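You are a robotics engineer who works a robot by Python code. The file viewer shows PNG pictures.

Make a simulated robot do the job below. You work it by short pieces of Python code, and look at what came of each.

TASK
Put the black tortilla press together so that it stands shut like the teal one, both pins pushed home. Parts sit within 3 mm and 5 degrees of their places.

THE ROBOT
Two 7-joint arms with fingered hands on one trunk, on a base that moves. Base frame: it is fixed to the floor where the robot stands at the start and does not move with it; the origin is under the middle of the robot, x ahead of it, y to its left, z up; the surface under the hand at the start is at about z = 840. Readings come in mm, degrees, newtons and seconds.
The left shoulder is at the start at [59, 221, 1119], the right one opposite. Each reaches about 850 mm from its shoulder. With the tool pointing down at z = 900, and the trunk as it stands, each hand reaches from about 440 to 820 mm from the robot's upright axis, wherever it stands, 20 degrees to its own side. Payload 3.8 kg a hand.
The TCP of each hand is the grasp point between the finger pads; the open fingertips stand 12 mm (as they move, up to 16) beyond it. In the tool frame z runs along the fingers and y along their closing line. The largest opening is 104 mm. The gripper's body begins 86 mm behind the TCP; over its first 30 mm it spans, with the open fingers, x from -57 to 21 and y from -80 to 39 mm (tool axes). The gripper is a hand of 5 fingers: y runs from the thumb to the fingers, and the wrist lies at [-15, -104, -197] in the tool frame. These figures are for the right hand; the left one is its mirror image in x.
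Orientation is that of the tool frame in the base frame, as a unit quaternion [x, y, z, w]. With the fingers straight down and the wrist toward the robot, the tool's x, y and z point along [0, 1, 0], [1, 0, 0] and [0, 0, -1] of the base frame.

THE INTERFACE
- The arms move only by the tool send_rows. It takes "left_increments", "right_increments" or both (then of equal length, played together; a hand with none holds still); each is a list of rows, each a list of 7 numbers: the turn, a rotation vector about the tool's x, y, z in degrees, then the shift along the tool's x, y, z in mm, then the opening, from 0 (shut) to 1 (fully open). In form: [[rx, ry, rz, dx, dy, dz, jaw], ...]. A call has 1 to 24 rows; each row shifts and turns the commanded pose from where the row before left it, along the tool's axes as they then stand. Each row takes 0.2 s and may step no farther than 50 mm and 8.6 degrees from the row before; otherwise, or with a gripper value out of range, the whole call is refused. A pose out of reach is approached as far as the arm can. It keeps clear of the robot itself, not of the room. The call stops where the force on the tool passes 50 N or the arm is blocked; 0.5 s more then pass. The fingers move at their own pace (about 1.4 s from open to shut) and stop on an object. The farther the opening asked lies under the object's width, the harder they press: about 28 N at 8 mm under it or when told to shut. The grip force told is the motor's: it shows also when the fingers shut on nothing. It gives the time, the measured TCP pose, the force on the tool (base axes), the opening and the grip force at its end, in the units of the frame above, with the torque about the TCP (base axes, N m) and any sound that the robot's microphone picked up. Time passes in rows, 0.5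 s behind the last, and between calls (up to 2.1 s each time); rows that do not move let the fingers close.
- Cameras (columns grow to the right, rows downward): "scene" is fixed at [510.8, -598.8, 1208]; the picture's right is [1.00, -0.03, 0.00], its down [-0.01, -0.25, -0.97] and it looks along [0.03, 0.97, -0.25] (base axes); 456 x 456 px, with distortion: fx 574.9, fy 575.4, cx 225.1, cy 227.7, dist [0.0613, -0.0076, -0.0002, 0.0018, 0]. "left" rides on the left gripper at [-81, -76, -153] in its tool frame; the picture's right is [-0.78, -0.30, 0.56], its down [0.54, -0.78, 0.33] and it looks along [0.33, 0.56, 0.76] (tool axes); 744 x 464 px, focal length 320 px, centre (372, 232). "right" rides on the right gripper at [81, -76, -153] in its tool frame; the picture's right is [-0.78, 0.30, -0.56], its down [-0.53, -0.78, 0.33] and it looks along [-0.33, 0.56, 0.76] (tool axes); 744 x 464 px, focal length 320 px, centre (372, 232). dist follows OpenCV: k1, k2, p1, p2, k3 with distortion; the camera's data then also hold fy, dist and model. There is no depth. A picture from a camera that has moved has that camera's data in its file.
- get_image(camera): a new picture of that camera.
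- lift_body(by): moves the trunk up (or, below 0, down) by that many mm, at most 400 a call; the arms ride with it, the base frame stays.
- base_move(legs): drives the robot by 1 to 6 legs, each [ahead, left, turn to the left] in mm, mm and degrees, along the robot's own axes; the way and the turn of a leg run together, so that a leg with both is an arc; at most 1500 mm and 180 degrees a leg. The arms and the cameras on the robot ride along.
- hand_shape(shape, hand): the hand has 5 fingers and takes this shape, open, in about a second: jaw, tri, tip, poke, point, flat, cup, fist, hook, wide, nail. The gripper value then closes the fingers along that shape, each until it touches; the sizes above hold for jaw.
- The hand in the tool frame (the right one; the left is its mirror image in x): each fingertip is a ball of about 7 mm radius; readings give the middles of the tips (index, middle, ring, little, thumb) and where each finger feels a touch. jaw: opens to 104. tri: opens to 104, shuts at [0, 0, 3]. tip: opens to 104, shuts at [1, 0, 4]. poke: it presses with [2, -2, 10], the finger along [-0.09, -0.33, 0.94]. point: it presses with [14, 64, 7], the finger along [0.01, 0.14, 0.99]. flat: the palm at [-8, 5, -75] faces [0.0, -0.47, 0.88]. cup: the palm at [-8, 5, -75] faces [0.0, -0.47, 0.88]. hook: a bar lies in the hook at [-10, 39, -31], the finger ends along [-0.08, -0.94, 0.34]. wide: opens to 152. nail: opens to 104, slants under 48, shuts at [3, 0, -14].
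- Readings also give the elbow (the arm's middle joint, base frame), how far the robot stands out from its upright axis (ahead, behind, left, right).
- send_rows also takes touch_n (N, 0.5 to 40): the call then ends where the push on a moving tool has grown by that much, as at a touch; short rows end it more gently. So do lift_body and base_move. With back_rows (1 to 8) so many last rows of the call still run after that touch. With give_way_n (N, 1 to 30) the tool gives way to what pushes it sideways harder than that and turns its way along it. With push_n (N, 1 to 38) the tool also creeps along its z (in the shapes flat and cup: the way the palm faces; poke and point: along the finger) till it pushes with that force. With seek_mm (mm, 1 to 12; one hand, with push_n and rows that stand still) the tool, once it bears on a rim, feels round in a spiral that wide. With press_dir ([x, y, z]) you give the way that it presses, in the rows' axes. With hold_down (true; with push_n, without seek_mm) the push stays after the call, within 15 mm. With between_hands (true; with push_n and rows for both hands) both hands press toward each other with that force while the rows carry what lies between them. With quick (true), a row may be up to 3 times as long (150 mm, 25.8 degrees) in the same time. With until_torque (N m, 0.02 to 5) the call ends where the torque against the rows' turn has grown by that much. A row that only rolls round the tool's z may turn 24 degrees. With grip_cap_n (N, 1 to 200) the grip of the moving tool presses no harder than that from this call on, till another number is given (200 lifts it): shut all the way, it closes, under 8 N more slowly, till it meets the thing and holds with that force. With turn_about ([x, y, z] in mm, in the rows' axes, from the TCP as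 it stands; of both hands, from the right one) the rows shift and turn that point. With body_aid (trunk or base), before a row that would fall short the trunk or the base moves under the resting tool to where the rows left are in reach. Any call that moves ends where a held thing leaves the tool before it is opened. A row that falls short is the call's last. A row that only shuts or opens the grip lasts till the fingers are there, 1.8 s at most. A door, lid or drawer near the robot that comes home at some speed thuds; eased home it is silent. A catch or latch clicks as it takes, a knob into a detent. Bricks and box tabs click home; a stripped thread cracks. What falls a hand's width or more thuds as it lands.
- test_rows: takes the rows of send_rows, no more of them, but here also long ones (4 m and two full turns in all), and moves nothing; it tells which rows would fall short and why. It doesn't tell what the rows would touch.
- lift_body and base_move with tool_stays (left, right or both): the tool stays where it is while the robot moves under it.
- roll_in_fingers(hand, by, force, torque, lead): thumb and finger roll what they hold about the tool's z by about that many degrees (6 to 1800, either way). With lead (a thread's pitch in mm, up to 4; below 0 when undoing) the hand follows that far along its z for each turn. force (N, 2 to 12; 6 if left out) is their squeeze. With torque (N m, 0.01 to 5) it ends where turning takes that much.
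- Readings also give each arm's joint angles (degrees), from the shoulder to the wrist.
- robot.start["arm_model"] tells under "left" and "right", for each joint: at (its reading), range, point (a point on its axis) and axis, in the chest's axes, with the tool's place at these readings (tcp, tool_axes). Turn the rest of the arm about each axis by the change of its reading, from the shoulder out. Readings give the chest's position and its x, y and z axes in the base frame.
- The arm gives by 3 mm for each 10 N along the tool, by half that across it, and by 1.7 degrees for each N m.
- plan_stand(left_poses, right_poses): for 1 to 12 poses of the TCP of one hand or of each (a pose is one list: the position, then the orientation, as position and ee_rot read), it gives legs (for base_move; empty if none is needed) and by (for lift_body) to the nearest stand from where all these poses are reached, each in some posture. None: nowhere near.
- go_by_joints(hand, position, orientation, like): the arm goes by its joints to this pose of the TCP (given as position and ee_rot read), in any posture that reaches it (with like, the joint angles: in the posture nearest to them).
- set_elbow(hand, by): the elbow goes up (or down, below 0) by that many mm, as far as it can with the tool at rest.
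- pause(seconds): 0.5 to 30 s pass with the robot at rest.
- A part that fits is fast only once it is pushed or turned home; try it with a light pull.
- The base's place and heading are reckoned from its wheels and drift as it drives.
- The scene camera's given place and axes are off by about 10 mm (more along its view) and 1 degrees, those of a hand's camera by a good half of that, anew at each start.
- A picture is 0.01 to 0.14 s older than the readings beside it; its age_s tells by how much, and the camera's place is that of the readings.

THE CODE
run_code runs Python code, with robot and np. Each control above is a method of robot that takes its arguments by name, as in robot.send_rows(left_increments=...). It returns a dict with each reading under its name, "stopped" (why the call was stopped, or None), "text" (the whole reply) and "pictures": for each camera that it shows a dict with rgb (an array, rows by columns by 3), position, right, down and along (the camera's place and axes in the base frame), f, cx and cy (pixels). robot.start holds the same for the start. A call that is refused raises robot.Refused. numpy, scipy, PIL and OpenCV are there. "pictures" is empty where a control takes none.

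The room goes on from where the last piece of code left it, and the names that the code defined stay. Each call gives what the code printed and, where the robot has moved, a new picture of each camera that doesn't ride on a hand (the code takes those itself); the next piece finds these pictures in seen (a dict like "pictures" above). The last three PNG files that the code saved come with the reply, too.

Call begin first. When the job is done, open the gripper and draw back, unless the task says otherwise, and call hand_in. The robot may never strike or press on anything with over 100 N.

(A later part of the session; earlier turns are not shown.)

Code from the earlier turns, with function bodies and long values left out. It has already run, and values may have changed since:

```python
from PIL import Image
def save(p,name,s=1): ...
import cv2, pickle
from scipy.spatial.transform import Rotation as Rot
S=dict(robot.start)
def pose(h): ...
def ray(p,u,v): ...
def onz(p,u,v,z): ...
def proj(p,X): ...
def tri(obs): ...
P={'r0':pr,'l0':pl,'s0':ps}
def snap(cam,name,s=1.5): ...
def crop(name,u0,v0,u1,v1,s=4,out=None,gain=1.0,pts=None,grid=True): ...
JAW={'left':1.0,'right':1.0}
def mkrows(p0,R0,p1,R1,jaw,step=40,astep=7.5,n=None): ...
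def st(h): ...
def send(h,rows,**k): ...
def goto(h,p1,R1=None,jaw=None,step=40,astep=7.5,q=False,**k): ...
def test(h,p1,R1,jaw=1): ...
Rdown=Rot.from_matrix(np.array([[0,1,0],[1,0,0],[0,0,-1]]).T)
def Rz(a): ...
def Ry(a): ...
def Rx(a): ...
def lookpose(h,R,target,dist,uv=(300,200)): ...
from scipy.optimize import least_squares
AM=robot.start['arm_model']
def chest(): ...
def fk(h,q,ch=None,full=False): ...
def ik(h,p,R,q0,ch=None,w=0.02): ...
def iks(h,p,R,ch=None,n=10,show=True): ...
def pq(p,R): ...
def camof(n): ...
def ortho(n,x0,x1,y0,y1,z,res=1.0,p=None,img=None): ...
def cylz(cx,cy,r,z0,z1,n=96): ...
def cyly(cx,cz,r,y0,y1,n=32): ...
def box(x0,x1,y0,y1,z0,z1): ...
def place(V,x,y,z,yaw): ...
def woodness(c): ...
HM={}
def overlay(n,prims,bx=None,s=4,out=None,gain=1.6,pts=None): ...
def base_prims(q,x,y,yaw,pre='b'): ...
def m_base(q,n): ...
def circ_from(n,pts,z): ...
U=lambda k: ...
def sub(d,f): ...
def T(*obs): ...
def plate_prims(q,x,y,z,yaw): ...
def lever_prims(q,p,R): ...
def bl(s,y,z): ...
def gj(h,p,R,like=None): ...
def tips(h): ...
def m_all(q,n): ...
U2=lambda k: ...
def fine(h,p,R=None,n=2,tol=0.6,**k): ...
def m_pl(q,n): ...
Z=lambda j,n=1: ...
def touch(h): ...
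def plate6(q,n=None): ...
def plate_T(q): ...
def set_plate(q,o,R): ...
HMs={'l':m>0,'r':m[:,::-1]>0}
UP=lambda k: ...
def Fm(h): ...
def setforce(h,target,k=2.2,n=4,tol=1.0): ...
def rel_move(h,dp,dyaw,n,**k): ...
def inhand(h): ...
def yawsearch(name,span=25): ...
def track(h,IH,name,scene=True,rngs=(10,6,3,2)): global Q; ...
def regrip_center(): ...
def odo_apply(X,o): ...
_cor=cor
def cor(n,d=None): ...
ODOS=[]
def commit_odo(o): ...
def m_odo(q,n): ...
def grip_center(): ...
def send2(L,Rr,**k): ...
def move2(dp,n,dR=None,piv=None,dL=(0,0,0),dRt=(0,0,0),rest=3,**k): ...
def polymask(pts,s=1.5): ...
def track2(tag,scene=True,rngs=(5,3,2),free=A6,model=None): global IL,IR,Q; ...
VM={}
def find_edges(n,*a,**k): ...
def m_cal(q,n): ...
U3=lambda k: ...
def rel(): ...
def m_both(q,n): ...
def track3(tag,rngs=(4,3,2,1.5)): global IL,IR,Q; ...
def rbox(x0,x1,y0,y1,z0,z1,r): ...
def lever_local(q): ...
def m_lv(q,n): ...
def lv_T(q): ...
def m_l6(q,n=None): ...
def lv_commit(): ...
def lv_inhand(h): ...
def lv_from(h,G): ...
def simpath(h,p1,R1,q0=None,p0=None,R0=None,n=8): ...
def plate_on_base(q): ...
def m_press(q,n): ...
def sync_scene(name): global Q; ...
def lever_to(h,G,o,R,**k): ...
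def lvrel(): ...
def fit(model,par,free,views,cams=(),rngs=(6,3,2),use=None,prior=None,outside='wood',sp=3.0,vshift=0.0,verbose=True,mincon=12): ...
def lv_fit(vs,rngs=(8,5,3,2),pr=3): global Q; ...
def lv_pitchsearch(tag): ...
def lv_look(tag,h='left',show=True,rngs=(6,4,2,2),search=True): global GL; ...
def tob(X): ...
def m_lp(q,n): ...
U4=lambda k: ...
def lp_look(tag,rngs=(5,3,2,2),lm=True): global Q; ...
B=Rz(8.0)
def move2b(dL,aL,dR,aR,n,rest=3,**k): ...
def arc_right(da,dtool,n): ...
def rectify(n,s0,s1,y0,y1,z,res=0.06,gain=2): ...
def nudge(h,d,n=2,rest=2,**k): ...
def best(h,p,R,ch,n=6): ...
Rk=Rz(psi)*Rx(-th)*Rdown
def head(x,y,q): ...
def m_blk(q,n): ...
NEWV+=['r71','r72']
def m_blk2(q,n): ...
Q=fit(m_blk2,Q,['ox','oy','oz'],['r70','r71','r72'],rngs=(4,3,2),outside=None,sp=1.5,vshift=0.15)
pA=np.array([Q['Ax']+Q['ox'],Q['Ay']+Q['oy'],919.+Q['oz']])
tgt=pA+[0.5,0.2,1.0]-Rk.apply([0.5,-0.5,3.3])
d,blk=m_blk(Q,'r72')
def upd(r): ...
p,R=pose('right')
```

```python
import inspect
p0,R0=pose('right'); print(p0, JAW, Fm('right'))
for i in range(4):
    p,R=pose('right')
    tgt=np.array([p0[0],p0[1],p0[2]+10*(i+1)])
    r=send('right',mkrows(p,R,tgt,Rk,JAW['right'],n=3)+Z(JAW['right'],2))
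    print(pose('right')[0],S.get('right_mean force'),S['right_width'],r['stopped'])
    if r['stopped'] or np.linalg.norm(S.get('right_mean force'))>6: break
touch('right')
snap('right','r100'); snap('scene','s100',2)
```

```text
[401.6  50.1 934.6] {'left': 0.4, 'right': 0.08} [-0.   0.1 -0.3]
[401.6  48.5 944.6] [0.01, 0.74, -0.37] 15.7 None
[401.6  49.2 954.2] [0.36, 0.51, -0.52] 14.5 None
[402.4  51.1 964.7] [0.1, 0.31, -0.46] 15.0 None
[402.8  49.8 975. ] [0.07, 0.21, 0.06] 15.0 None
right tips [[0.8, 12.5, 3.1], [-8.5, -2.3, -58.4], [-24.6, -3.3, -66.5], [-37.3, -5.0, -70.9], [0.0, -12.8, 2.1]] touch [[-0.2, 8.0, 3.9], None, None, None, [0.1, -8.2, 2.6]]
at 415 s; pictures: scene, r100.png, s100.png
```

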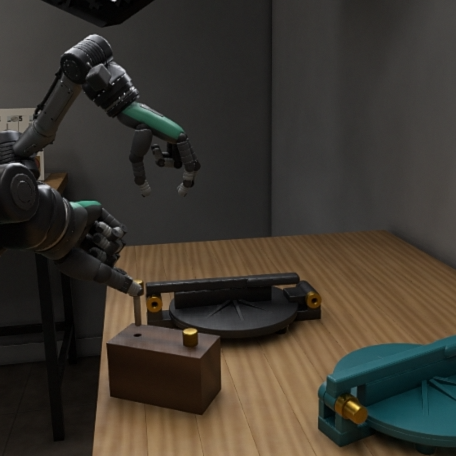

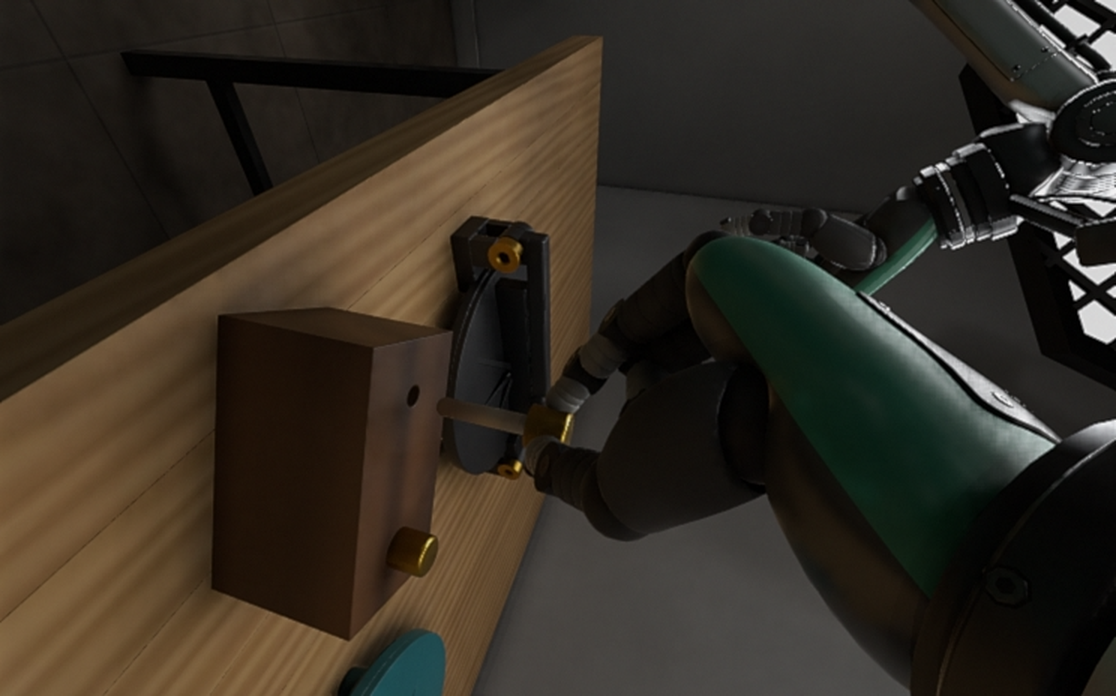

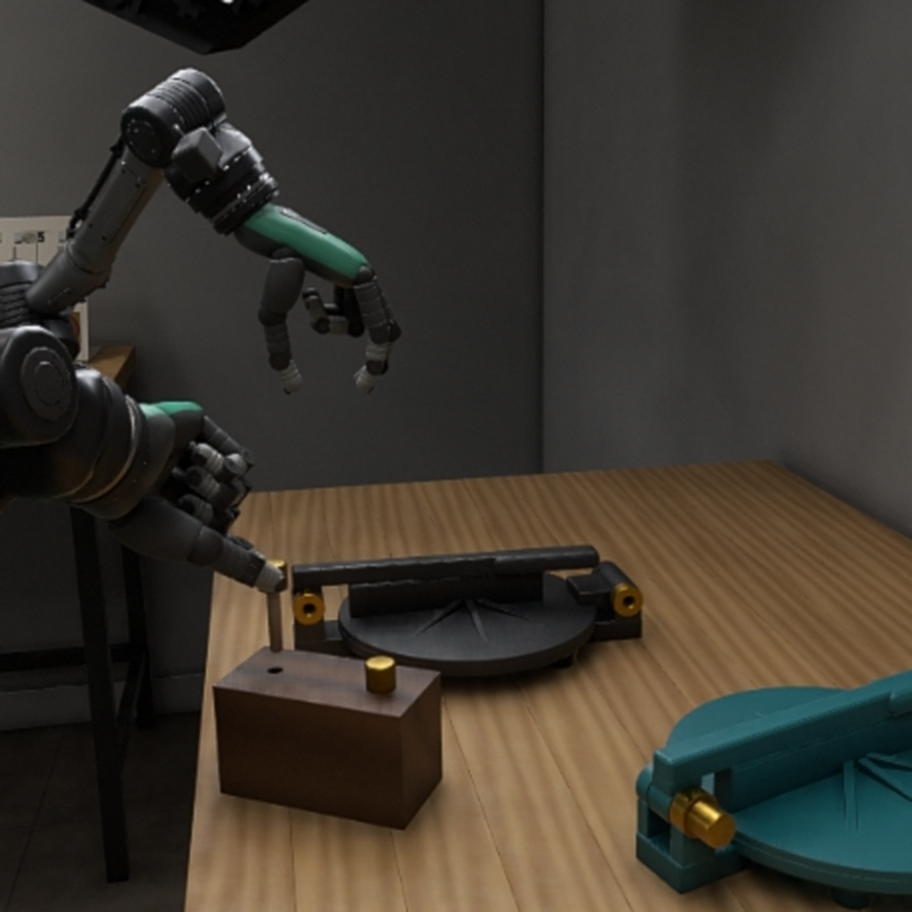

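```python
crop('r100',270,245,400,315,s=8,out='a.png',gain=1.6)
crop('s100',110,270,170,345,s=10,out='b.png',gain=1.6)
```

```text
at 415 s; pictures: a.png, b.png
```

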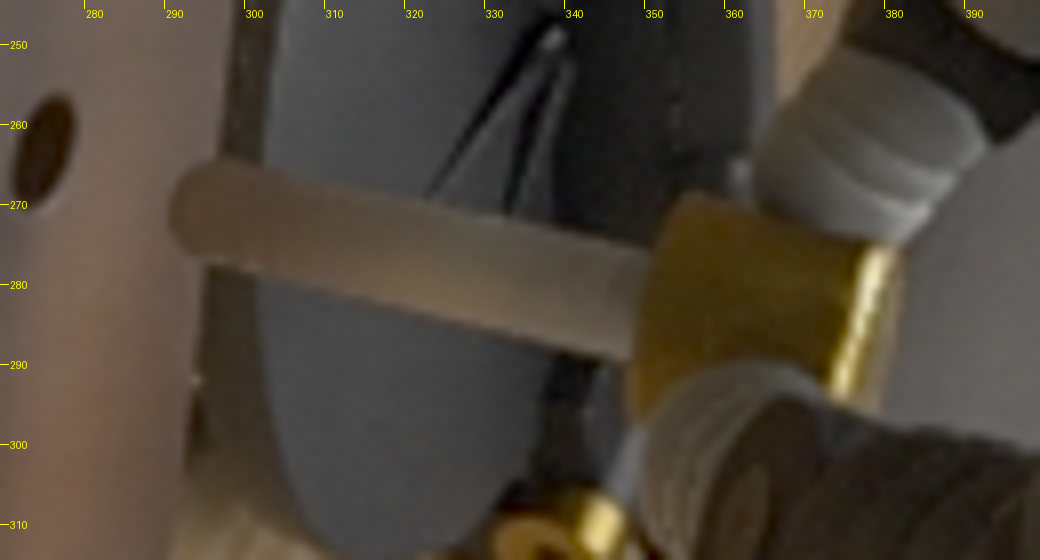

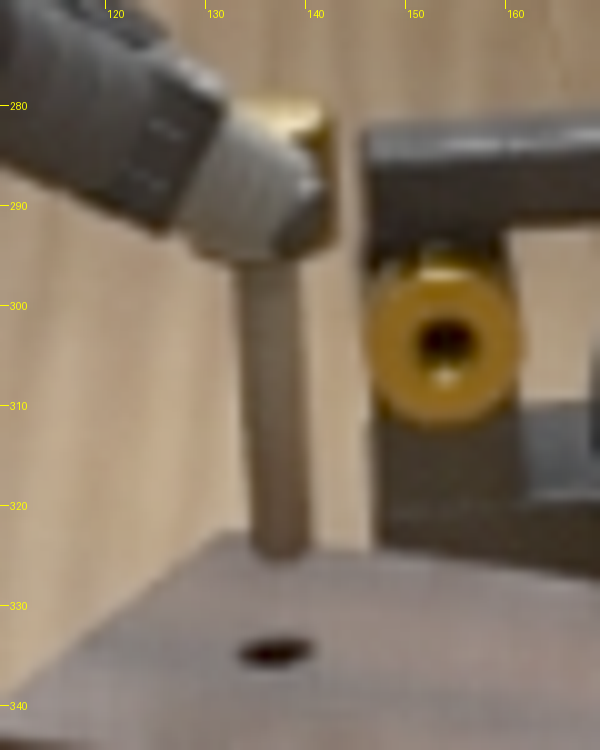

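```python
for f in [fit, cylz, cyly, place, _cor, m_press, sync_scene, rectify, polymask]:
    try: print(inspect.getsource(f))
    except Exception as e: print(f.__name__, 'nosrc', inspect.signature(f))
print(U3, ODOS)
p,R=pose('right')
for ob in [[('r100',293,270.7),('s100',137.5,324.3)],[('r100',351,283),('s100',136.0,292.5)]]:
    X,e=T(*ob); print(X,e,R.inv().apply(X-p))
```

```text
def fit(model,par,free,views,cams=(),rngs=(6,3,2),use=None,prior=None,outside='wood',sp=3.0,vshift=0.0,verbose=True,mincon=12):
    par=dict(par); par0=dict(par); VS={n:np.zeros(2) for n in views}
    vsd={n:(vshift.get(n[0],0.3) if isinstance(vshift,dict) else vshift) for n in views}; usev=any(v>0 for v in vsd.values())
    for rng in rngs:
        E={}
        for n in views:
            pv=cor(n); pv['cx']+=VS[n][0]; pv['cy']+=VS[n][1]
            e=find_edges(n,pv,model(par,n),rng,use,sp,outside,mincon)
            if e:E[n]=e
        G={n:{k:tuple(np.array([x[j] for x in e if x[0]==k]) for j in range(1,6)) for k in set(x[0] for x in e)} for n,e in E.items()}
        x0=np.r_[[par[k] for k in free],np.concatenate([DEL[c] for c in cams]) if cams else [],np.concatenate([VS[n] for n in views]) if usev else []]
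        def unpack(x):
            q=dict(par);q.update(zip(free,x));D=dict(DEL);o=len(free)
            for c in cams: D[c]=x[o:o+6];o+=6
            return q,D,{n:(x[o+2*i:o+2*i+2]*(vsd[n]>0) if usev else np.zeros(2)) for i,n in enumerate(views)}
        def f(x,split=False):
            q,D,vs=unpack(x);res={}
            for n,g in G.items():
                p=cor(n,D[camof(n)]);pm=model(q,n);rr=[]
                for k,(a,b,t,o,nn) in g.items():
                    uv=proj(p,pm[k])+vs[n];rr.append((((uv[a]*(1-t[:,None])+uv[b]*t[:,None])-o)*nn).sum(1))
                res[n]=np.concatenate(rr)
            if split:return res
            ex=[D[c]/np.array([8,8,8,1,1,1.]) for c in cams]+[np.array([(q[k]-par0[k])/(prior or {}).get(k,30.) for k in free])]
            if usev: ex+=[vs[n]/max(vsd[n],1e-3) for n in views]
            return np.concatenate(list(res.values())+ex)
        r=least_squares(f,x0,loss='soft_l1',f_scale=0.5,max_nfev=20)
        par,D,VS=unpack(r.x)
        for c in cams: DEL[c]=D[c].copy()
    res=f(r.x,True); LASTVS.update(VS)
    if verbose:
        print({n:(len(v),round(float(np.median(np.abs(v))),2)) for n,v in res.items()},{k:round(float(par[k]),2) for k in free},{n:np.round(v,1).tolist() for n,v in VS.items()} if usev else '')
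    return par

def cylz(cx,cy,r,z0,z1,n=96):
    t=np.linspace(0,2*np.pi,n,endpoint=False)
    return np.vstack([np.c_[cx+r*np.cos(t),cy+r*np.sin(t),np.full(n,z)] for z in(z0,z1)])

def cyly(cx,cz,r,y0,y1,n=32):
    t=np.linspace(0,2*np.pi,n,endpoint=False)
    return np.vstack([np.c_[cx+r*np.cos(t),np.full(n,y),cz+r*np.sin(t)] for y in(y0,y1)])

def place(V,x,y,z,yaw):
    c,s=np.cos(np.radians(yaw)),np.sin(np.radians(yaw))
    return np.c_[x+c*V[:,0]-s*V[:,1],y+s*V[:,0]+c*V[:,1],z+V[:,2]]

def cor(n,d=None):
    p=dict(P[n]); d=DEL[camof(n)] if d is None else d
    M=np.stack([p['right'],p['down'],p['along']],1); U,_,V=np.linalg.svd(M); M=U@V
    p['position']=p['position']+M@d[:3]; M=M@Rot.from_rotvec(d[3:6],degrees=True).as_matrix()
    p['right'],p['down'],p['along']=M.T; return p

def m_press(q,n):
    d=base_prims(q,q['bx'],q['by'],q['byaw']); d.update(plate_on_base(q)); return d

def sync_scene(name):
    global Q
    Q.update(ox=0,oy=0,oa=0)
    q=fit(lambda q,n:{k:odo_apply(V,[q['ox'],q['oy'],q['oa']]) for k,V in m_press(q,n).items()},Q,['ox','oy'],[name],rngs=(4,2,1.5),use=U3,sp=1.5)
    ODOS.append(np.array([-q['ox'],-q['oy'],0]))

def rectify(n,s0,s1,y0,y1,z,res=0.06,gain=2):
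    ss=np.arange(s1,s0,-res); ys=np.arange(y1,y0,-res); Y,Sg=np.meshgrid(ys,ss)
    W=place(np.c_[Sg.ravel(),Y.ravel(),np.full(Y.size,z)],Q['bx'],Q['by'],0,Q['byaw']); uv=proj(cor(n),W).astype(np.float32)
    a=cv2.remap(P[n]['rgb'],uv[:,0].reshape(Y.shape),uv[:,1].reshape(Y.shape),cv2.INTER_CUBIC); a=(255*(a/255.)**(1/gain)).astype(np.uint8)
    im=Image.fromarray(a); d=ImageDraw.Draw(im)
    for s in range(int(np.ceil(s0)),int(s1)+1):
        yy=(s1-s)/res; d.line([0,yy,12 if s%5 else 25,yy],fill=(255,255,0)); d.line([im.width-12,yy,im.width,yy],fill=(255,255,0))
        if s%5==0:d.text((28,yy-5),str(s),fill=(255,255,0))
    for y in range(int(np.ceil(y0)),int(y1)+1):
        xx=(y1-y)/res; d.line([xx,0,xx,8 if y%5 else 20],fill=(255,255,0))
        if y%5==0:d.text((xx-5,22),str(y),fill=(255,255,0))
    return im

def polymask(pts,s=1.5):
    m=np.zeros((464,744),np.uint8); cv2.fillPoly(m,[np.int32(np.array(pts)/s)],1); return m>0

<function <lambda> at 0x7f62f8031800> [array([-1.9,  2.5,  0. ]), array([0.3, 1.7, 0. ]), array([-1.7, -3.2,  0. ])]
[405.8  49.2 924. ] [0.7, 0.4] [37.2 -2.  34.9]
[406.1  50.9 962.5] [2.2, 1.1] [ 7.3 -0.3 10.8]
at 415 s; pictures: none, as the robot has not moved
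```

```python
Ri=Rz(8)*Rx(39)*Rdown
p,R=pose('right'); print((R.inv()*Ri).as_rotvec(degrees=True), S['right_joint angles'], AM['right']['range'])
p1=np.array([405,80,1000.]); 
q=simpath('right',p1,R,n=2)
q=simpath('right',bl(-122,-110,990),Ri,q0=q,p0=p1,R0=R,n=10)
q=simpath('right',bl(-122,-75,885),Ri,q0=q,p0=bl(-122,-110,990),R0=Ri,n=3)
q=simpath('right',bl(-122,-30,885),Ri,q0=q,p0=bl(-122,-75,885),R0=Ri,n=2)
```

```text
[ 10.7  60.9 111.5] [88.3, 51.6, -77.9, 124.8, 77.7, -37.5, -53.9] [[-66.0, 170.0], [-23.0, 147.0], [-147.0, 147.0], [2.0, 144.0], [-164.0, 164.0], [-115.0, 115.0], [-172.0, 172.0]]
   [ 86.  48. -74. 123.  76. -42. -52.] e 0.0 m 21 [ 195. -388. 1071.]
   [ 81.  43. -66. 122.  74. -48. -51.] e 0.0 m 22 [ 206. -369. 1051.]
   [ 78.  40. -63. 121.  69. -50. -38.] e 0.0 m 23 [ 209. -359. 1035.]
   [ 77.  39. -62. 120.  65. -51. -24.] e 0.0 m 24 [ 212. -352. 1030.]
   [ 76.  37. -61. 119.  62. -53. -10.] e 0.0 m 25 [ 214. -345. 1024.]
   [ 74.  35. -59. 118.  58. -55.   3.] e 0.0 m 26 [ 216. -337. 1016.]
   [ 72.  33. -57. 118.  55. -58.  16.] e 0.0 m 26 [ 217. -328. 1007.]
   [ 72.  31. -57. 117.  53. -60.  28.] e 0.0 m 27 [ 219. -321. 1003.]
   [ 72.  30. -57. 116.  52. -62.  42.] e 0.0 m 28 [ 222. -318. 1004.]
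   [ 74.  30. -59. 115.  52. -63.  55.] e 0.0 m 29 [ 225. -317. 1011.]
   [ 72.  28. -57. 114.  50. -66.  67.] e 0.0 m 30 [ 226. -308. 1001.]
   [ 71.  27. -57. 113.  50. -69.  78.] e 0.0 m 31 [ 227. -302.  998.]
   [ 70.  27. -61. 112.  46. -65.  80.] e 0.0 m 32 [ 223. -301.  989.]
   [ 67.  26. -65. 110.  42. -61.  82.] e 0.0 m 34 [ 218. -296.  977.]
   [ 63.  24. -66. 108.  37. -58.  81.] e 0.0 m 36 [ 210. -285.  957.]
   [ 66.  21. -69. 106.  35. -58.  85.] e 0.0 m 38 [ 220. -270.  963.]
   [ 68.  18. -72. 103.  34. -58.  88.] e 0.0 m 41 [ 229. -253.  970.]
at 415 s; pictures: none, as the robot has not moved
```

```python
goto('right',np.array([405,70,1005.]),None,step=15)
goto('right',bl(-122,-115,985),Ri,step=15,astep=5)
touch('right'); print(S['right_joint angles'])
snap('right','r101'); snap('left','l101')
```

```text
right pos [ 403.9   70.  1004.1] F [0.0, 0.0, -1.2] T [0.02, -0.03, -0.01] w 15.0 gf 15.5 stopped None t 416.3
   err [-1.1  0.  -0.9] ang 0.0
right pos [423.1 121.8 984.8] F [-0.5, 0.2, -0.7] T [0.0, -0.04, 0.0] w 15.0 gf 16.1 stopped None t 422.4
   err [ 1.1  0.7 -0.2] ang 0.6
right tips [[0.8, 12.5, 3.1], [-8.5, -2.3, -58.4], [-24.6, -3.3, -66.5], [-37.3, -5.0, -70.9], [0.0, -12.8, 2.1]] touch [[0.2, 8.4, 3.6], None, None, None, [-0.1, -7.5, 2.7]]
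[74.0, 30.0, -60.4, 113.6, 51.1, -65.5, 80.4]
at 422 s; pictures: scene, r101.png, l101.png
```

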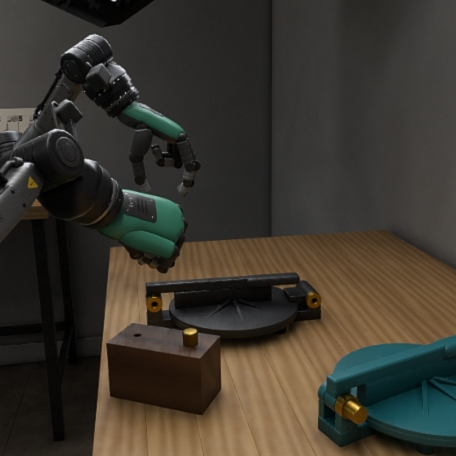

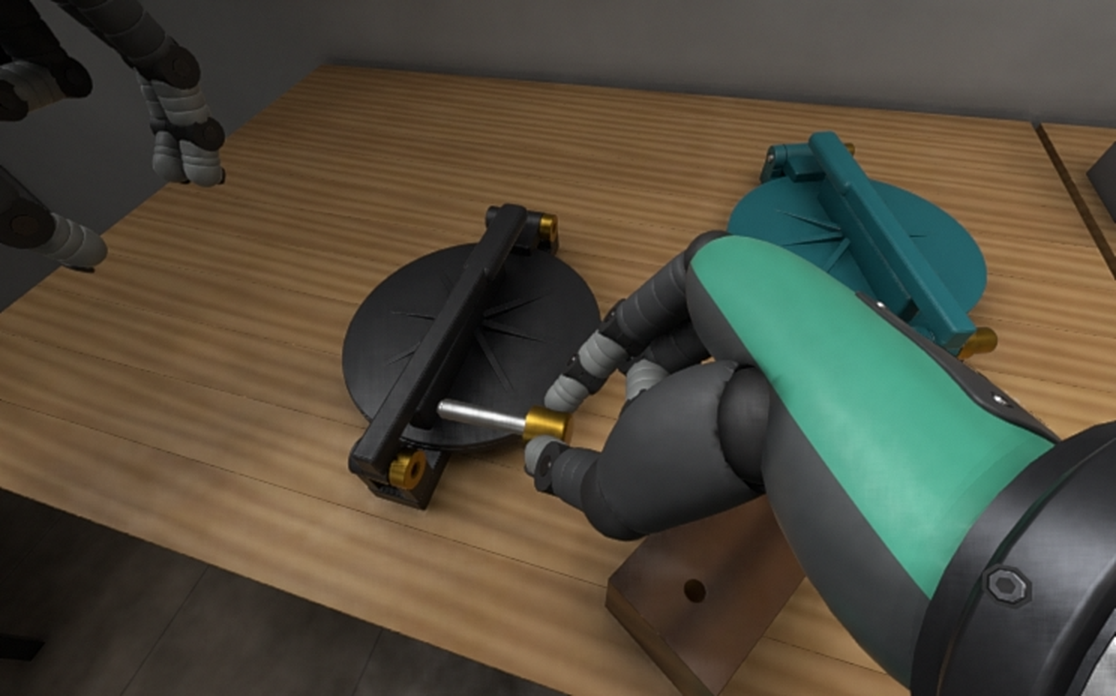

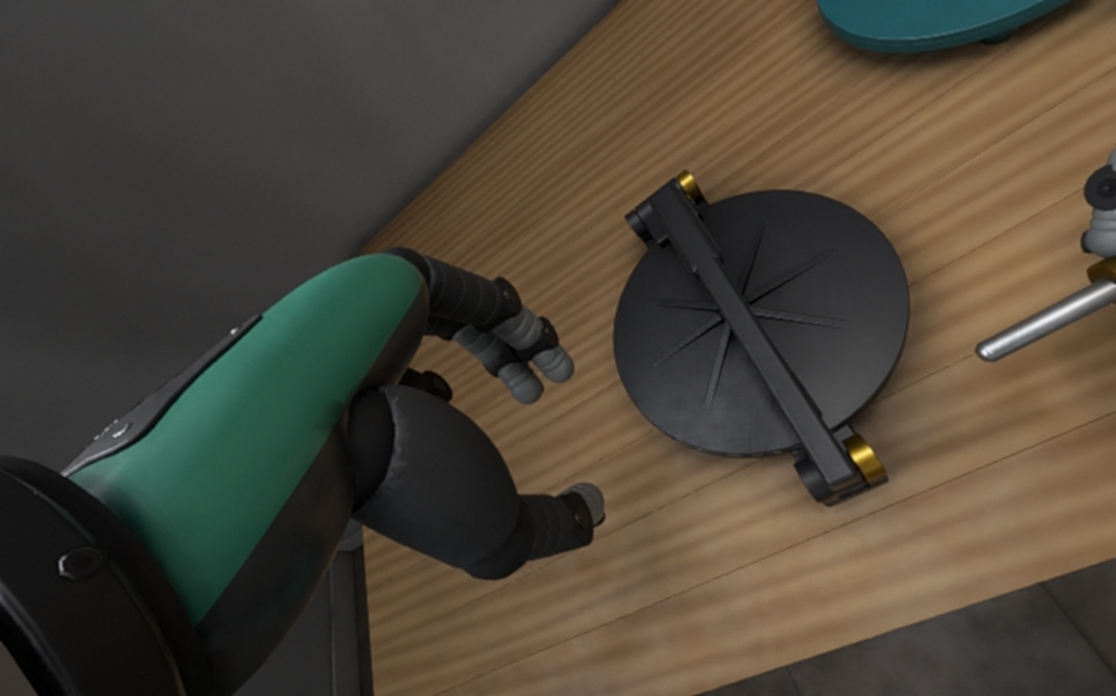

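```python
goto('right',bl(-122,-85,920),Ri,step=12,touch_n=4)
goto('left',bl(-70,70,985),Rz(8)*Rdown,step=15)
snap('right','r102'); snap('left','l102'); snap('scene','s102',2)
```

```text
right pos [415.2 151.6 921.3] F [-0.6, 0.4, -0.2] T [-0.02, 0.03, 0.0] w 15.1 gf 16.0 stopped None t 425.6
   err [-2.6  0.8  1.3] ang 0.1
left pos [447.9 312.8 985.1] F [0.8, 0.0, 0.4] T [0.01, -0.04, 0.0] w 41.6 gf 0.0 stopped None t 426.9
   err [0.2 1.2 0.1] ang 0.3
at 427 s; pictures: scene, r102.png, l102.png, s102.png
```

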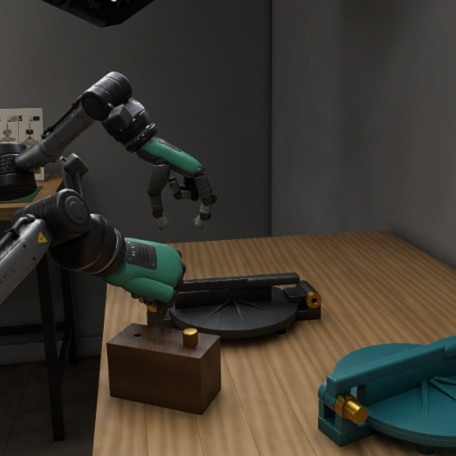

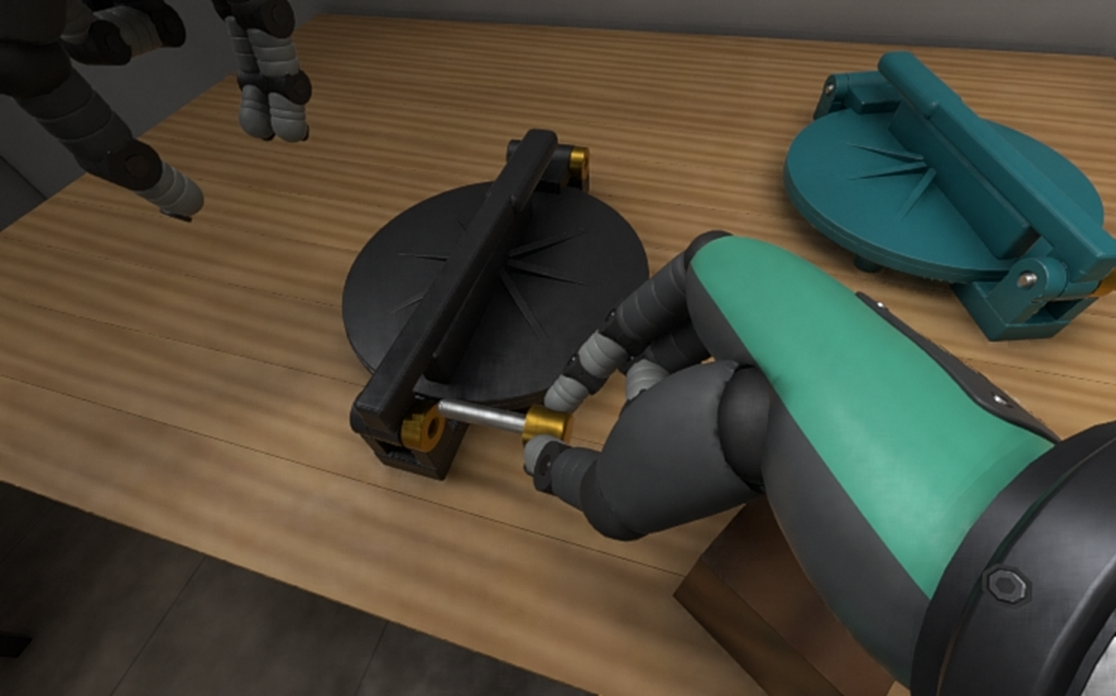

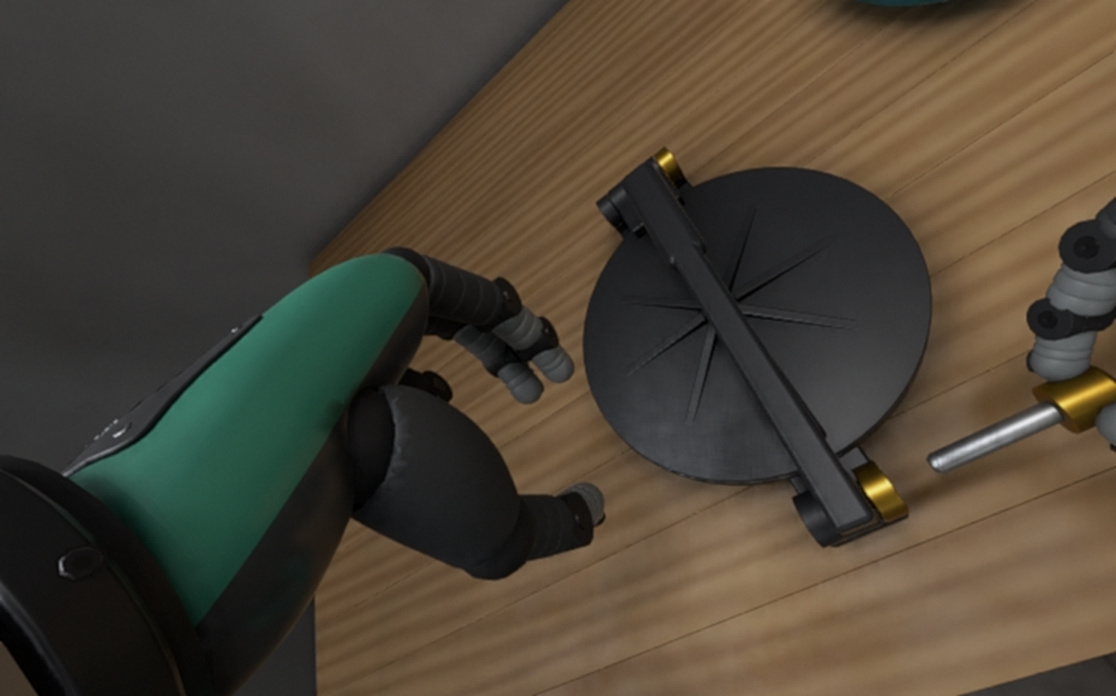

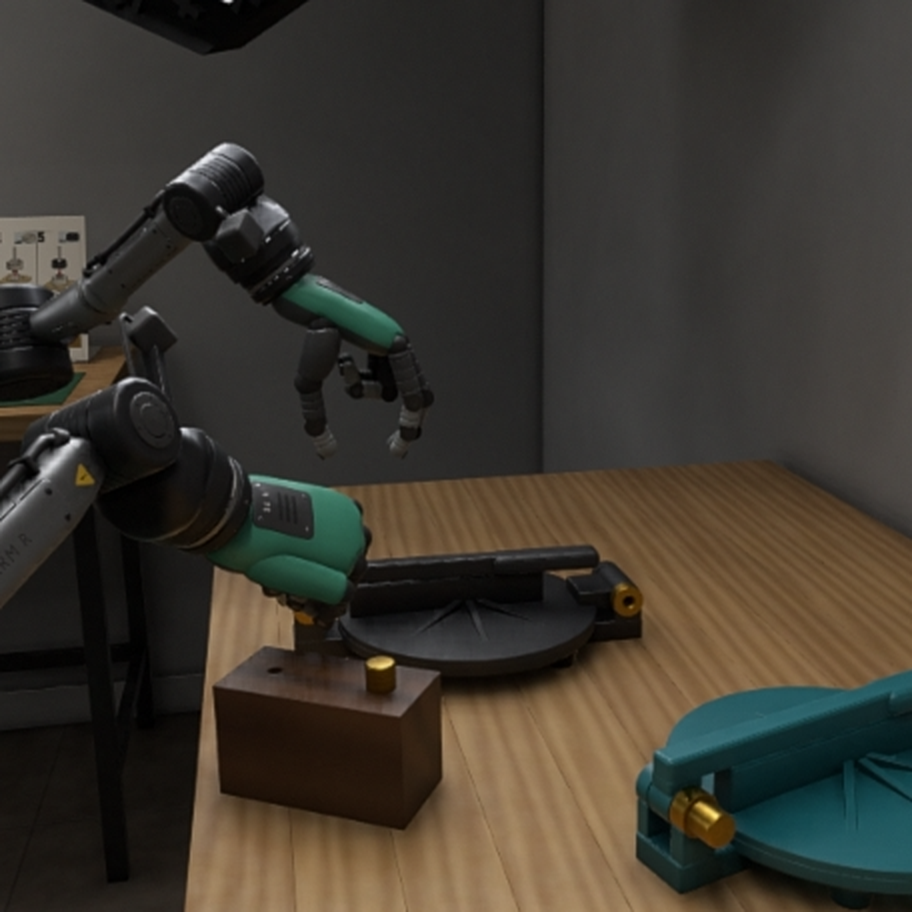

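```python
def camM(p):
    M=np.stack([p['right'],p['down'],p['along']],1); U,_,V=np.linalg.svd(M); return U@V
p,R=pose('right'); CR=R.inv().as_matrix()@camM(P['r102']); CP=R.inv().apply(P['r102']['position']-p); print(CP)
def toolpose(n):
    pp=P['r'+n[1:]]; Rm=Rot.from_matrix(camM(pp)@CR.T); return pp['position']-Rm.apply(CP),Rm
def pinaxis(q):
    t,f=np.radians(q['pth']),np.radians(q['pph']); a=np.array([np.sin(t)*np.cos(f),np.sin(f),np.cos(t)*np.cos(f)])
    e1=np.array([np.cos(t),0,-np.sin(t)]); e2=np.cross(a,e1); return a,e1,e2
def pin_tool(q):
    a,e1,e2=pinaxis(q); h=np.array([q['phx'],q['phy'],q['phz']]); t=np.linspace(0,2*np.pi,40,endpoint=False); C=np.outer(np.cos(t),e1)+np.outer(np.sin(t),e2)
    return {'shaft':np.vstack([h+C*q['pr'],h+a*(q['pL']-q['pc'])+C*q['pr'],h+a*q['pL']+C*(q['pr']-q['pc']*0.8)]),'head':np.vstack([h+C*8.3,h-a*q['pH']+C*8.3])}
def m_pin(q,n):
    p,R=toolpose(n); return {k:p+R.apply(V) for k,V in pin_tool(q).items()}
Q.update(pth=51,pph=-2,phx=7.0,phy=-0.3,phz=10.3,pL=39,pr=3.5,pc=1.8,pH=16)
ims=[overlay(n,m_pin(Q,n),s=6,out='a.png') for n in['r102','l102','s100']]
W=max(i.width for i in ims); H=sum(i.height for i in ims); o=Image.new('RGB',(W,H)); y=0
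for i in ims: o.paste(i,(0,y)); y+=i.height
o.save('a.png')
```

```text
[  80.3  -77.  -153.9]
at 427 s; pictures: a.png
```

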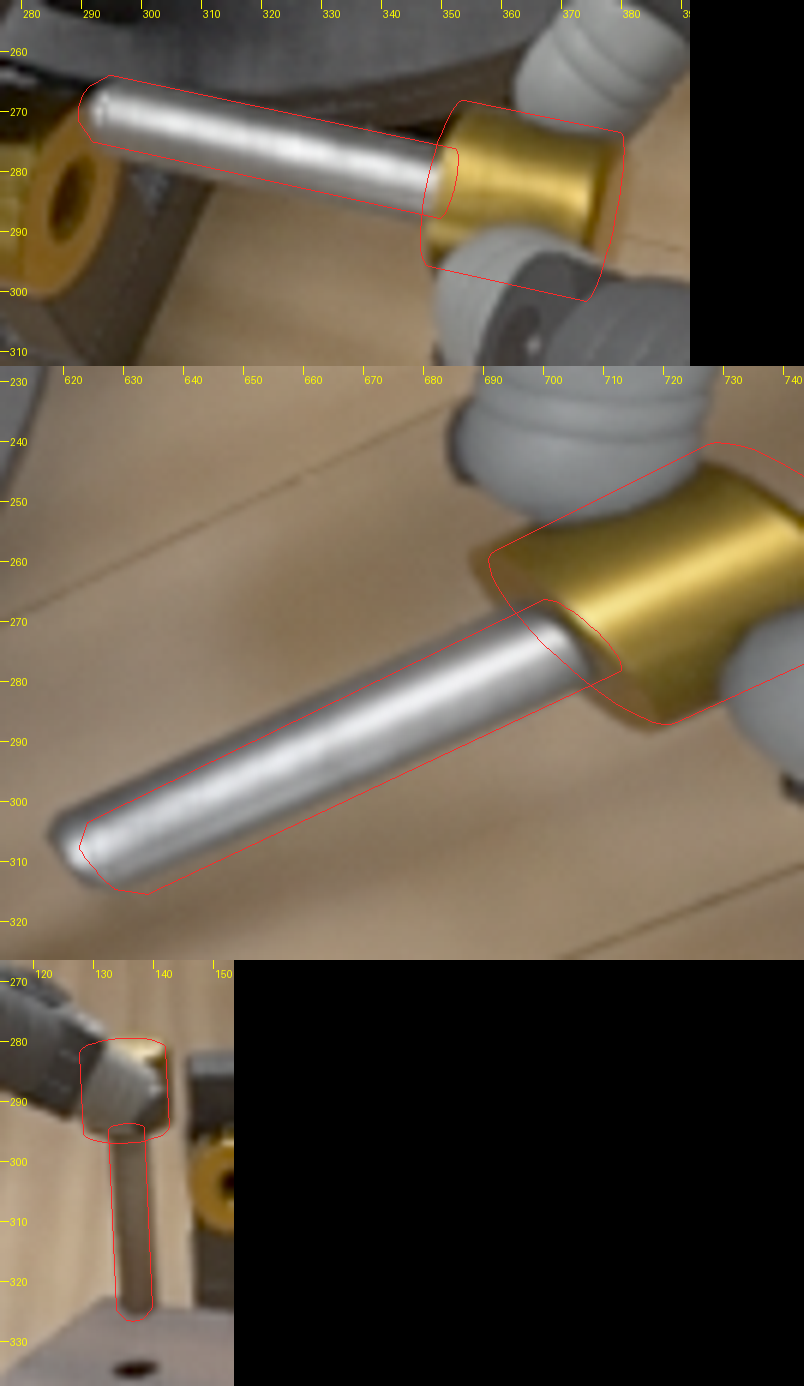

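```python
from scipy.ndimage import map_coordinates, gaussian_filter
def lab(n):
    a=cv2.cvtColor((255*(P[n]['rgb']/255.)**0.7).astype(np.uint8),cv2.COLOR_RGB2LAB).astype(float); return a
def edgepts(n,uv,nn,rng=2.5,w=(1,1.5,1.5),pick='max'):
    a=lab(n); ts=np.arange(-rng-1,rng+1.01,0.25); out=[]
    for x,d in zip(uv,nn):
        pts=x+np.outer(ts,d); tg=np.array([-d[1],d[0]]); pr=0
        for o in(-1,0,1): pr=pr+np.stack([map_coordinates(a[...,c],(pts+o*tg)[:,::-1].T,order=1,mode='nearest')*w[c] for c in range(3)],1)/3
        g=np.linalg.norm(pr[4:]-pr[:-4],axis=1); tt=ts[2:-2]; i=np.argmax(g)
        if 0<i<len(g)-1: 
            m=(np.abs(tt-tt[i])<=0.76); out.append((x+d*((tt[m]*g[m]**4).sum()/(g[m]**4).sum()),g[i]))
        else: out.append((x*np.nan,0))
    return np.array([o[0] for o in out]),np.array([o[1] for o in out])
for n in['l102','r102']:
    pass
ims=[]
for n in ['r102','l102']:
    d=base_prims(Q,Q['bx'],Q['by'],Q['byaw']); print(d.keys())
    ims.append(overlay(n,{k:v for k,v in d.items() if np.linalg.norm(v.mean(0)-bl(-122,0,882))<30},s=8,out=n+'_o.png',gain=2,pts=[bl(-122,-18.8,881.9)]))
```

```text
dict_keys(['bdisc', 'bfe1', 'bfe2', 'bne1', 'bne2', 'bfb', 'bnb', 'bfp1', 'bfp2', 'bnp1', 'bnp2'])
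dict_keys(['bdisc', 'bfe1', 'bfe2', 'bne1', 'bne2', 'bfb', 'bnb', 'bfp1', 'bfp2', 'bnp1', 'bnp2'])
at 427 s; pictures: r102_o.png, l102_o.png
```

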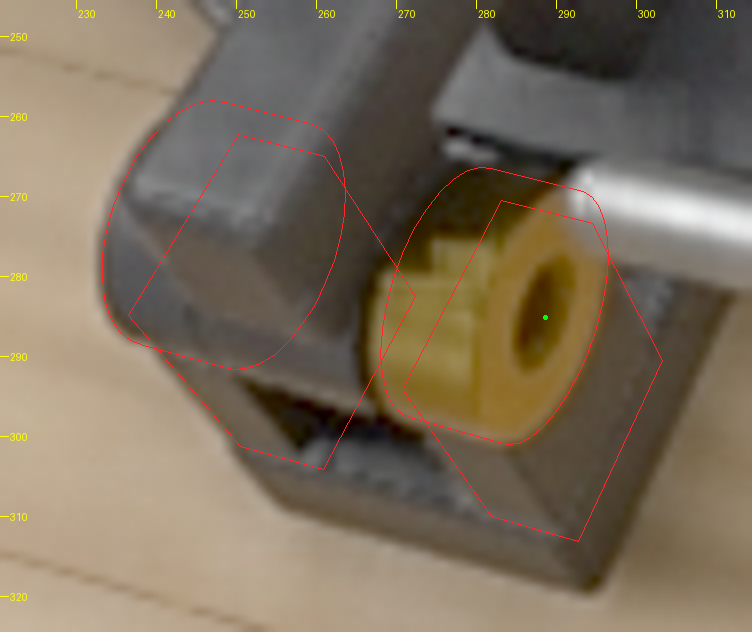

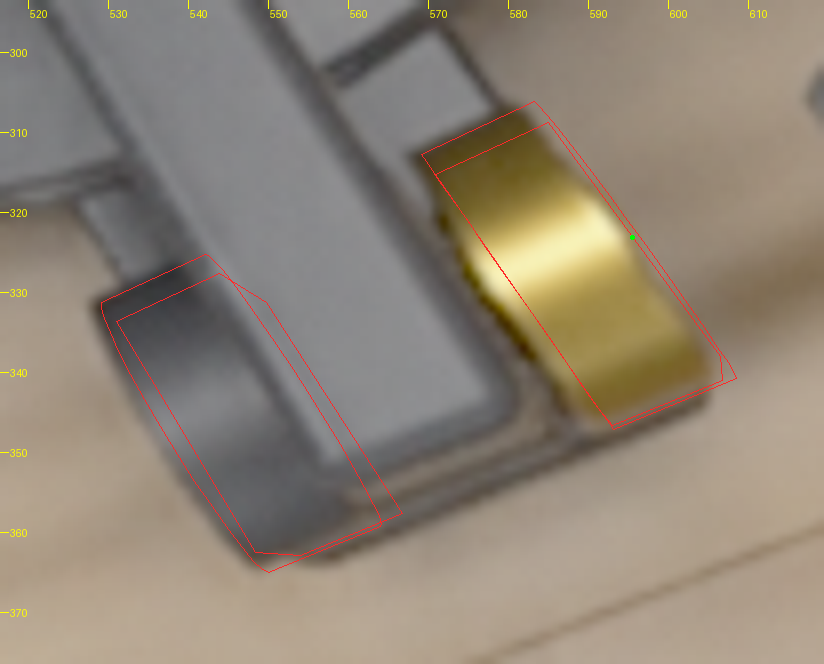

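```python
def shaft_sil(q,n,ts,cam=None):
    p,R=toolpose(n); a,e1,e2=pinaxis(q); A=R.apply(a); h=p+R.apply([q['phx'],q['phy'],q['phz']]); c=cam or cor(n)
    X=h+np.outer(ts,A); nv=np.cross(A,X[0]-c['position']); nv/=np.linalg.norm(nv)
    return proj(c,X+nv*q['pr']),proj(c,X-nv*q['pr'])
def fitpin(views,free,ts=None,shift={'l':2.0,'s':1.5,'r':0.2},rng=(4,2.5,1.5),prior=None):
    q=dict(Q); VS={n:np.zeros(2) for n in views}; q0=dict(q)
    if ts is None: ts=np.linspace(5,Q['pL']-4,16)
    for rg in rng:
        E={}
        for n in views:
            u1,u2=shaft_sil(q,n,ts); u1=u1+VS[n]; u2=u2+VS[n]; d=u1[-1]-u1[0]; d/=np.linalg.norm(d); nn=np.array([-d[1],d[0]])
            if nn@(u1[0]-u2[0])<0: nn=-nn
            uv=np.vstack([u1,u2]); N=np.vstack([np.tile(nn,(len(ts),1)),np.tile(-nn,(len(ts),1))])
            # outermost edge of the shaft: use chroma (steel against wood) mostly
            o,g=edgepts(n,uv,N,rg if n[0]=='l' else min(rg,1.5),w=(0.35,2,2)); ok=(g>4)&(uv[:,0]<738); E[n]=(o,N,ok)
        def f(x,sp=False):
            qq=dict(q); qq.update(zip(free,x)); rs={}
            ex=[]
            for i,n in enumerate(views):
                vs=x[len(free)+2*i:len(free)+2*i+2]; o,N,ok=E[n]; uv=np.vstack(shaft_sil(qq,n,ts))+vs; rs[n]=(((uv-o)*N).sum(1))[ok]; ex.append(vs/shift[n[0]])
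            if sp: return rs
            return np.concatenate(list(rs.values())+ex+[[(qq[k]-q0[k])/(prior or {}).get(k,3) for k in free]])
        r=least_squares(f,np.r_[[q[k] for k in free],np.concatenate([VS[n] for n in views])],loss='soft_l1',f_scale=0.4)
        q.update(zip(free,r.x)); VS={n:r.x[len(free)+2*i:len(free)+2*i+2] for i,n in enumerate(views)}
    print({k:round(float(q[k]),2) for k in free},{n:v.round(1) for n,v in VS.items()},{n:(len(v),np.median(np.abs(v)).round(2)) for n,v in f(r.x,True).items()})
    return q
fr=['pth','pph','phy','phx','pr']
for vs in (['r100','r101','s100'],['r100','r101','r102','s100','l102','l101'],['l102','s100'],['l101','s100']):
    q=fitpin(vs,fr,prior={'phx':1,'phy':1})
for n in ['r102','l102']:
    pass
```

```text
{'pth': 50.5, 'pph': -1.98, 'phy': -0.82, 'phx': 6.86, 'pr': 4.05} {'r100': array([ 0. , -0.1]), 'r101': array([-0. ,  0.2]), 's100': array([ 0.4, -0. ])} {'r100': (32, np.float64(0.27)), 'r101': (16, np.float64(0.3)), 's100': (32, np.float64(0.27))}
{'pth': 48.75, 'pph': -1.16, 'phy': -0.68, 'phx': 6.69, 'pr': 3.85} {'r100': array([ 0. , -0.1]), 'r101': array([-0. ,  0.1]), 'r102': array([-0.,  0.]), 's100': array([-0.1,  0. ]), 'l102': array([-0.4, -2.4]), 'l101': array([-0.4, -3. ])} {'r100': (32, np.float64(0.48)), 'r101': (18, np.float64(0.89)), 'r102': (20, np.float64(0.31)), 's100': (32, np.float64(0.17)), 'l102': (29, np.float64(0.23)), 'l101': (31, np.float64(0.24))}
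{'pth': 50.11, 'pph': 0.0, 'phy': -0.72, 'phx': 6.87, 'pr': 2.67} {'l102': array([0.3, 1. ]), 's100': array([ 0.4, -0. ])} {'l102': (32, np.float64(0.21)), 's100': (32, np.float64(0.94))}
{'pth': 50.24, 'pph': -1.39, 'phy': 0.19, 'phx': 6.95, 'pr': 3.77} {'l101': array([-0.3, -0.8]), 's100': array([ 0.6, -0. ])} {'l101': (31, np.float64(0.11)), 's100': (32, np.float64(0.1))}
at 427 s; pictures: none, as the robot has not moved
```

```python
Q.update(pth=50.3,pph=-1.5,phy=-0.6,phx=6.9,pr=3.85,pL=38.6)
print(list(VM.keys())[-5:], HM.keys())
for n in ['l102','l101','r102','r101']:
    try: q=fit(m_press,Q,['bx','by','byaw'],[n],rngs=(4,2,1.5),use=U3,sp=2)
    except Exception as e: print(n,e)
def pintip():
    p,R=pose('right'); a,_,_=pinaxis(Q); h=np.array([Q['phx'],Q['phy'],Q['phz']]); return p+R.apply(h+a*Q['pL']),R.apply(a)
def Rins(): return Rz(Q['byaw']+Q['pph'])*Rx(90-Q['pth'])*Rdown
def tcp_for(tip,R):
    a,_,_=pinaxis(Q); h=np.array([Q['phx'],Q['phy'],Q['phz']]); return tip-R.apply(h+a*Q['pL'])
print(B.inv().apply(Rins().apply(pinaxis(Q)[0])), tob(pintip()[0]))
```

```text
['r10', 'r11', 'r70', 'r71', 'r72'] dict_keys(['r', 'l'])
{'l102': (78, 0.2)} {'bx': 527.03, 'by': 253.5, 'byaw': 8.2} 
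{'l101': (13, 0.11)} {'bx': 528.46, 'by': 255.66, 'byaw': 8.97} 
{'r102': (191, 0.35)} {'bx': 527.51, 'by': 253.39, 'byaw': 8.12} 
{'r101': (165, 0.13)} {'bx': 527.44, 'by': 252.36, 'byaw': 8.1} 
[0. 1. 0.] [-126.   -33.5  917.4]
at 427 s; pictures: none, as the robot has not moved
```

```python
Q.update(bx=527.3,by=253.0,byaw=8.15); B=Rz(8.15)
R1=Rins(); r=goto('right',tcp_for(bl(-122,-27,895),R1),R1,step=8,touch_n=3)
if not r['stopped']:
    r=goto('right',tcp_for(bl(-122,-26,882),R1),R1,step=5,touch_n=3)
if not r['stopped']: fine('right',tcp_for(bl(-122,-26,882),R1),R1)
print(tob(pintip()[0]),B.inv().apply(pintip()[1]),Fm('right'))
snap('right','r103'); snap('left','l103')
```

```text
right pos [419.8 158.6 897.8] F [0.9, -0.4, -0.2] T [0.03, -0.01, 0.0] w 15.1 gf 16.1 stopped None t 428.3
   err [ 2.  -0.4 -0.7] ang 0.3
right pos [416.9 158.9 885.8] F [0.6, -0.7, -0.8] T [0.02, -0.03, -0.01] w 15.1 gf 15.5 stopped None t 429.4
   err [-0.8 -1.1  0.3] ang 0.6
right pos [417.7 159.7 884.9] F [0.1, -0.2, -0.5] T [0.03, -0.01, 0.03] w 15.1 gf 15.9 stopped None t 430.5
   err [ 0.  -0.3 -0.6] ang 0.38
[-122.3  -26.3  881.6] [-0.  1.  0.] [ 0.3 -0.5 -0.7]
at 431 s; pictures: scene, r103.png, l103.png
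```

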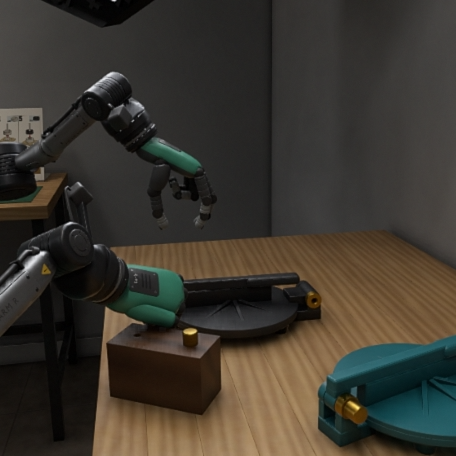

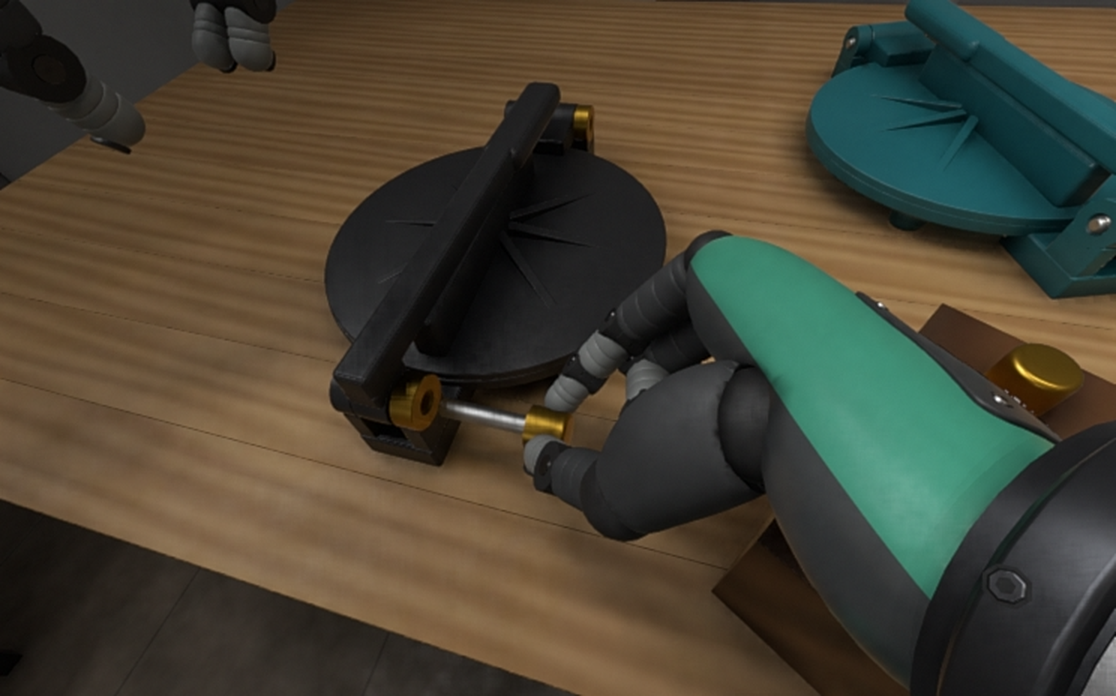

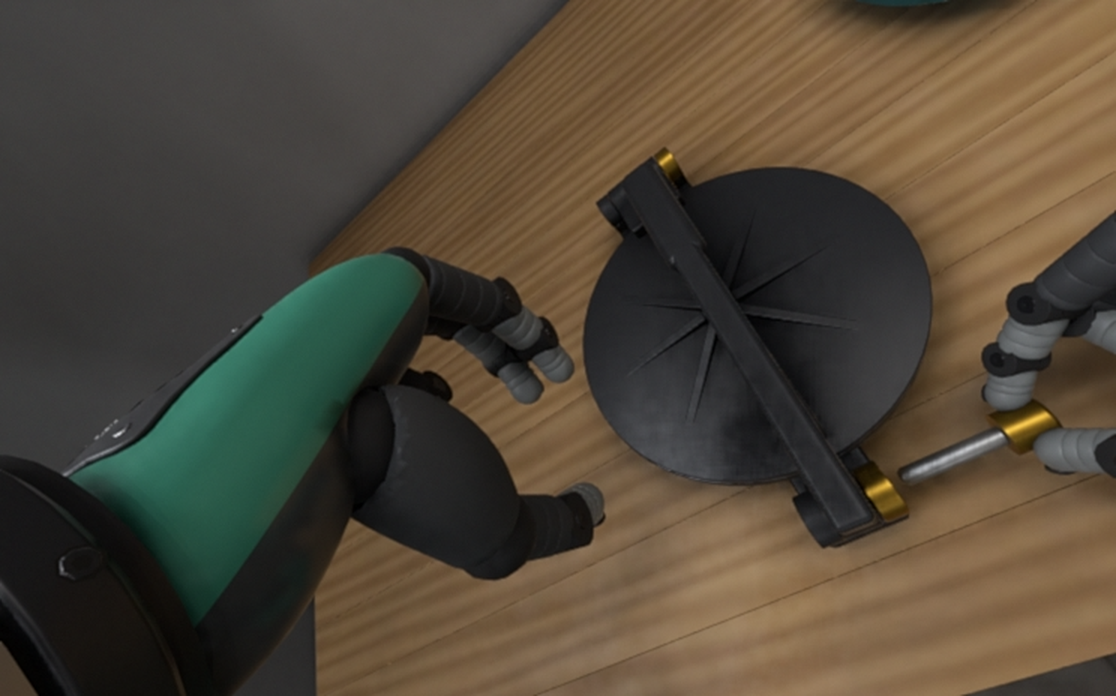

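```python
def showpin(n,s0=-122,zc=881.9,yf=-18.8,s=8,out=None):
    d=base_prims(Q,Q['bx'],Q['by'],Q['byaw']); key='bne' if s0<0 else 'bfe'
    pr={k:v for k,v in d.items() if k.startswith(key) and tob(v.mean(0))[1]<0}; pr['shaft']=m_pin(Q,n)['shaft']
    pr['hole']=place(cyly(s0,zc,4.3,yf,yf+0.01),Q['bx'],Q['by'],0,Q['byaw'])
    return overlay(n,pr,s=s,out=out or n+'_o.png',gain=1.8,pts=[bl(s0,y,zc) for y in np.arange(yf,yf-45,-7)])
showpin('r103'); showpin('l103')
```

```text
at 431 s; pictures: r103_o.png, l103_o.png
```

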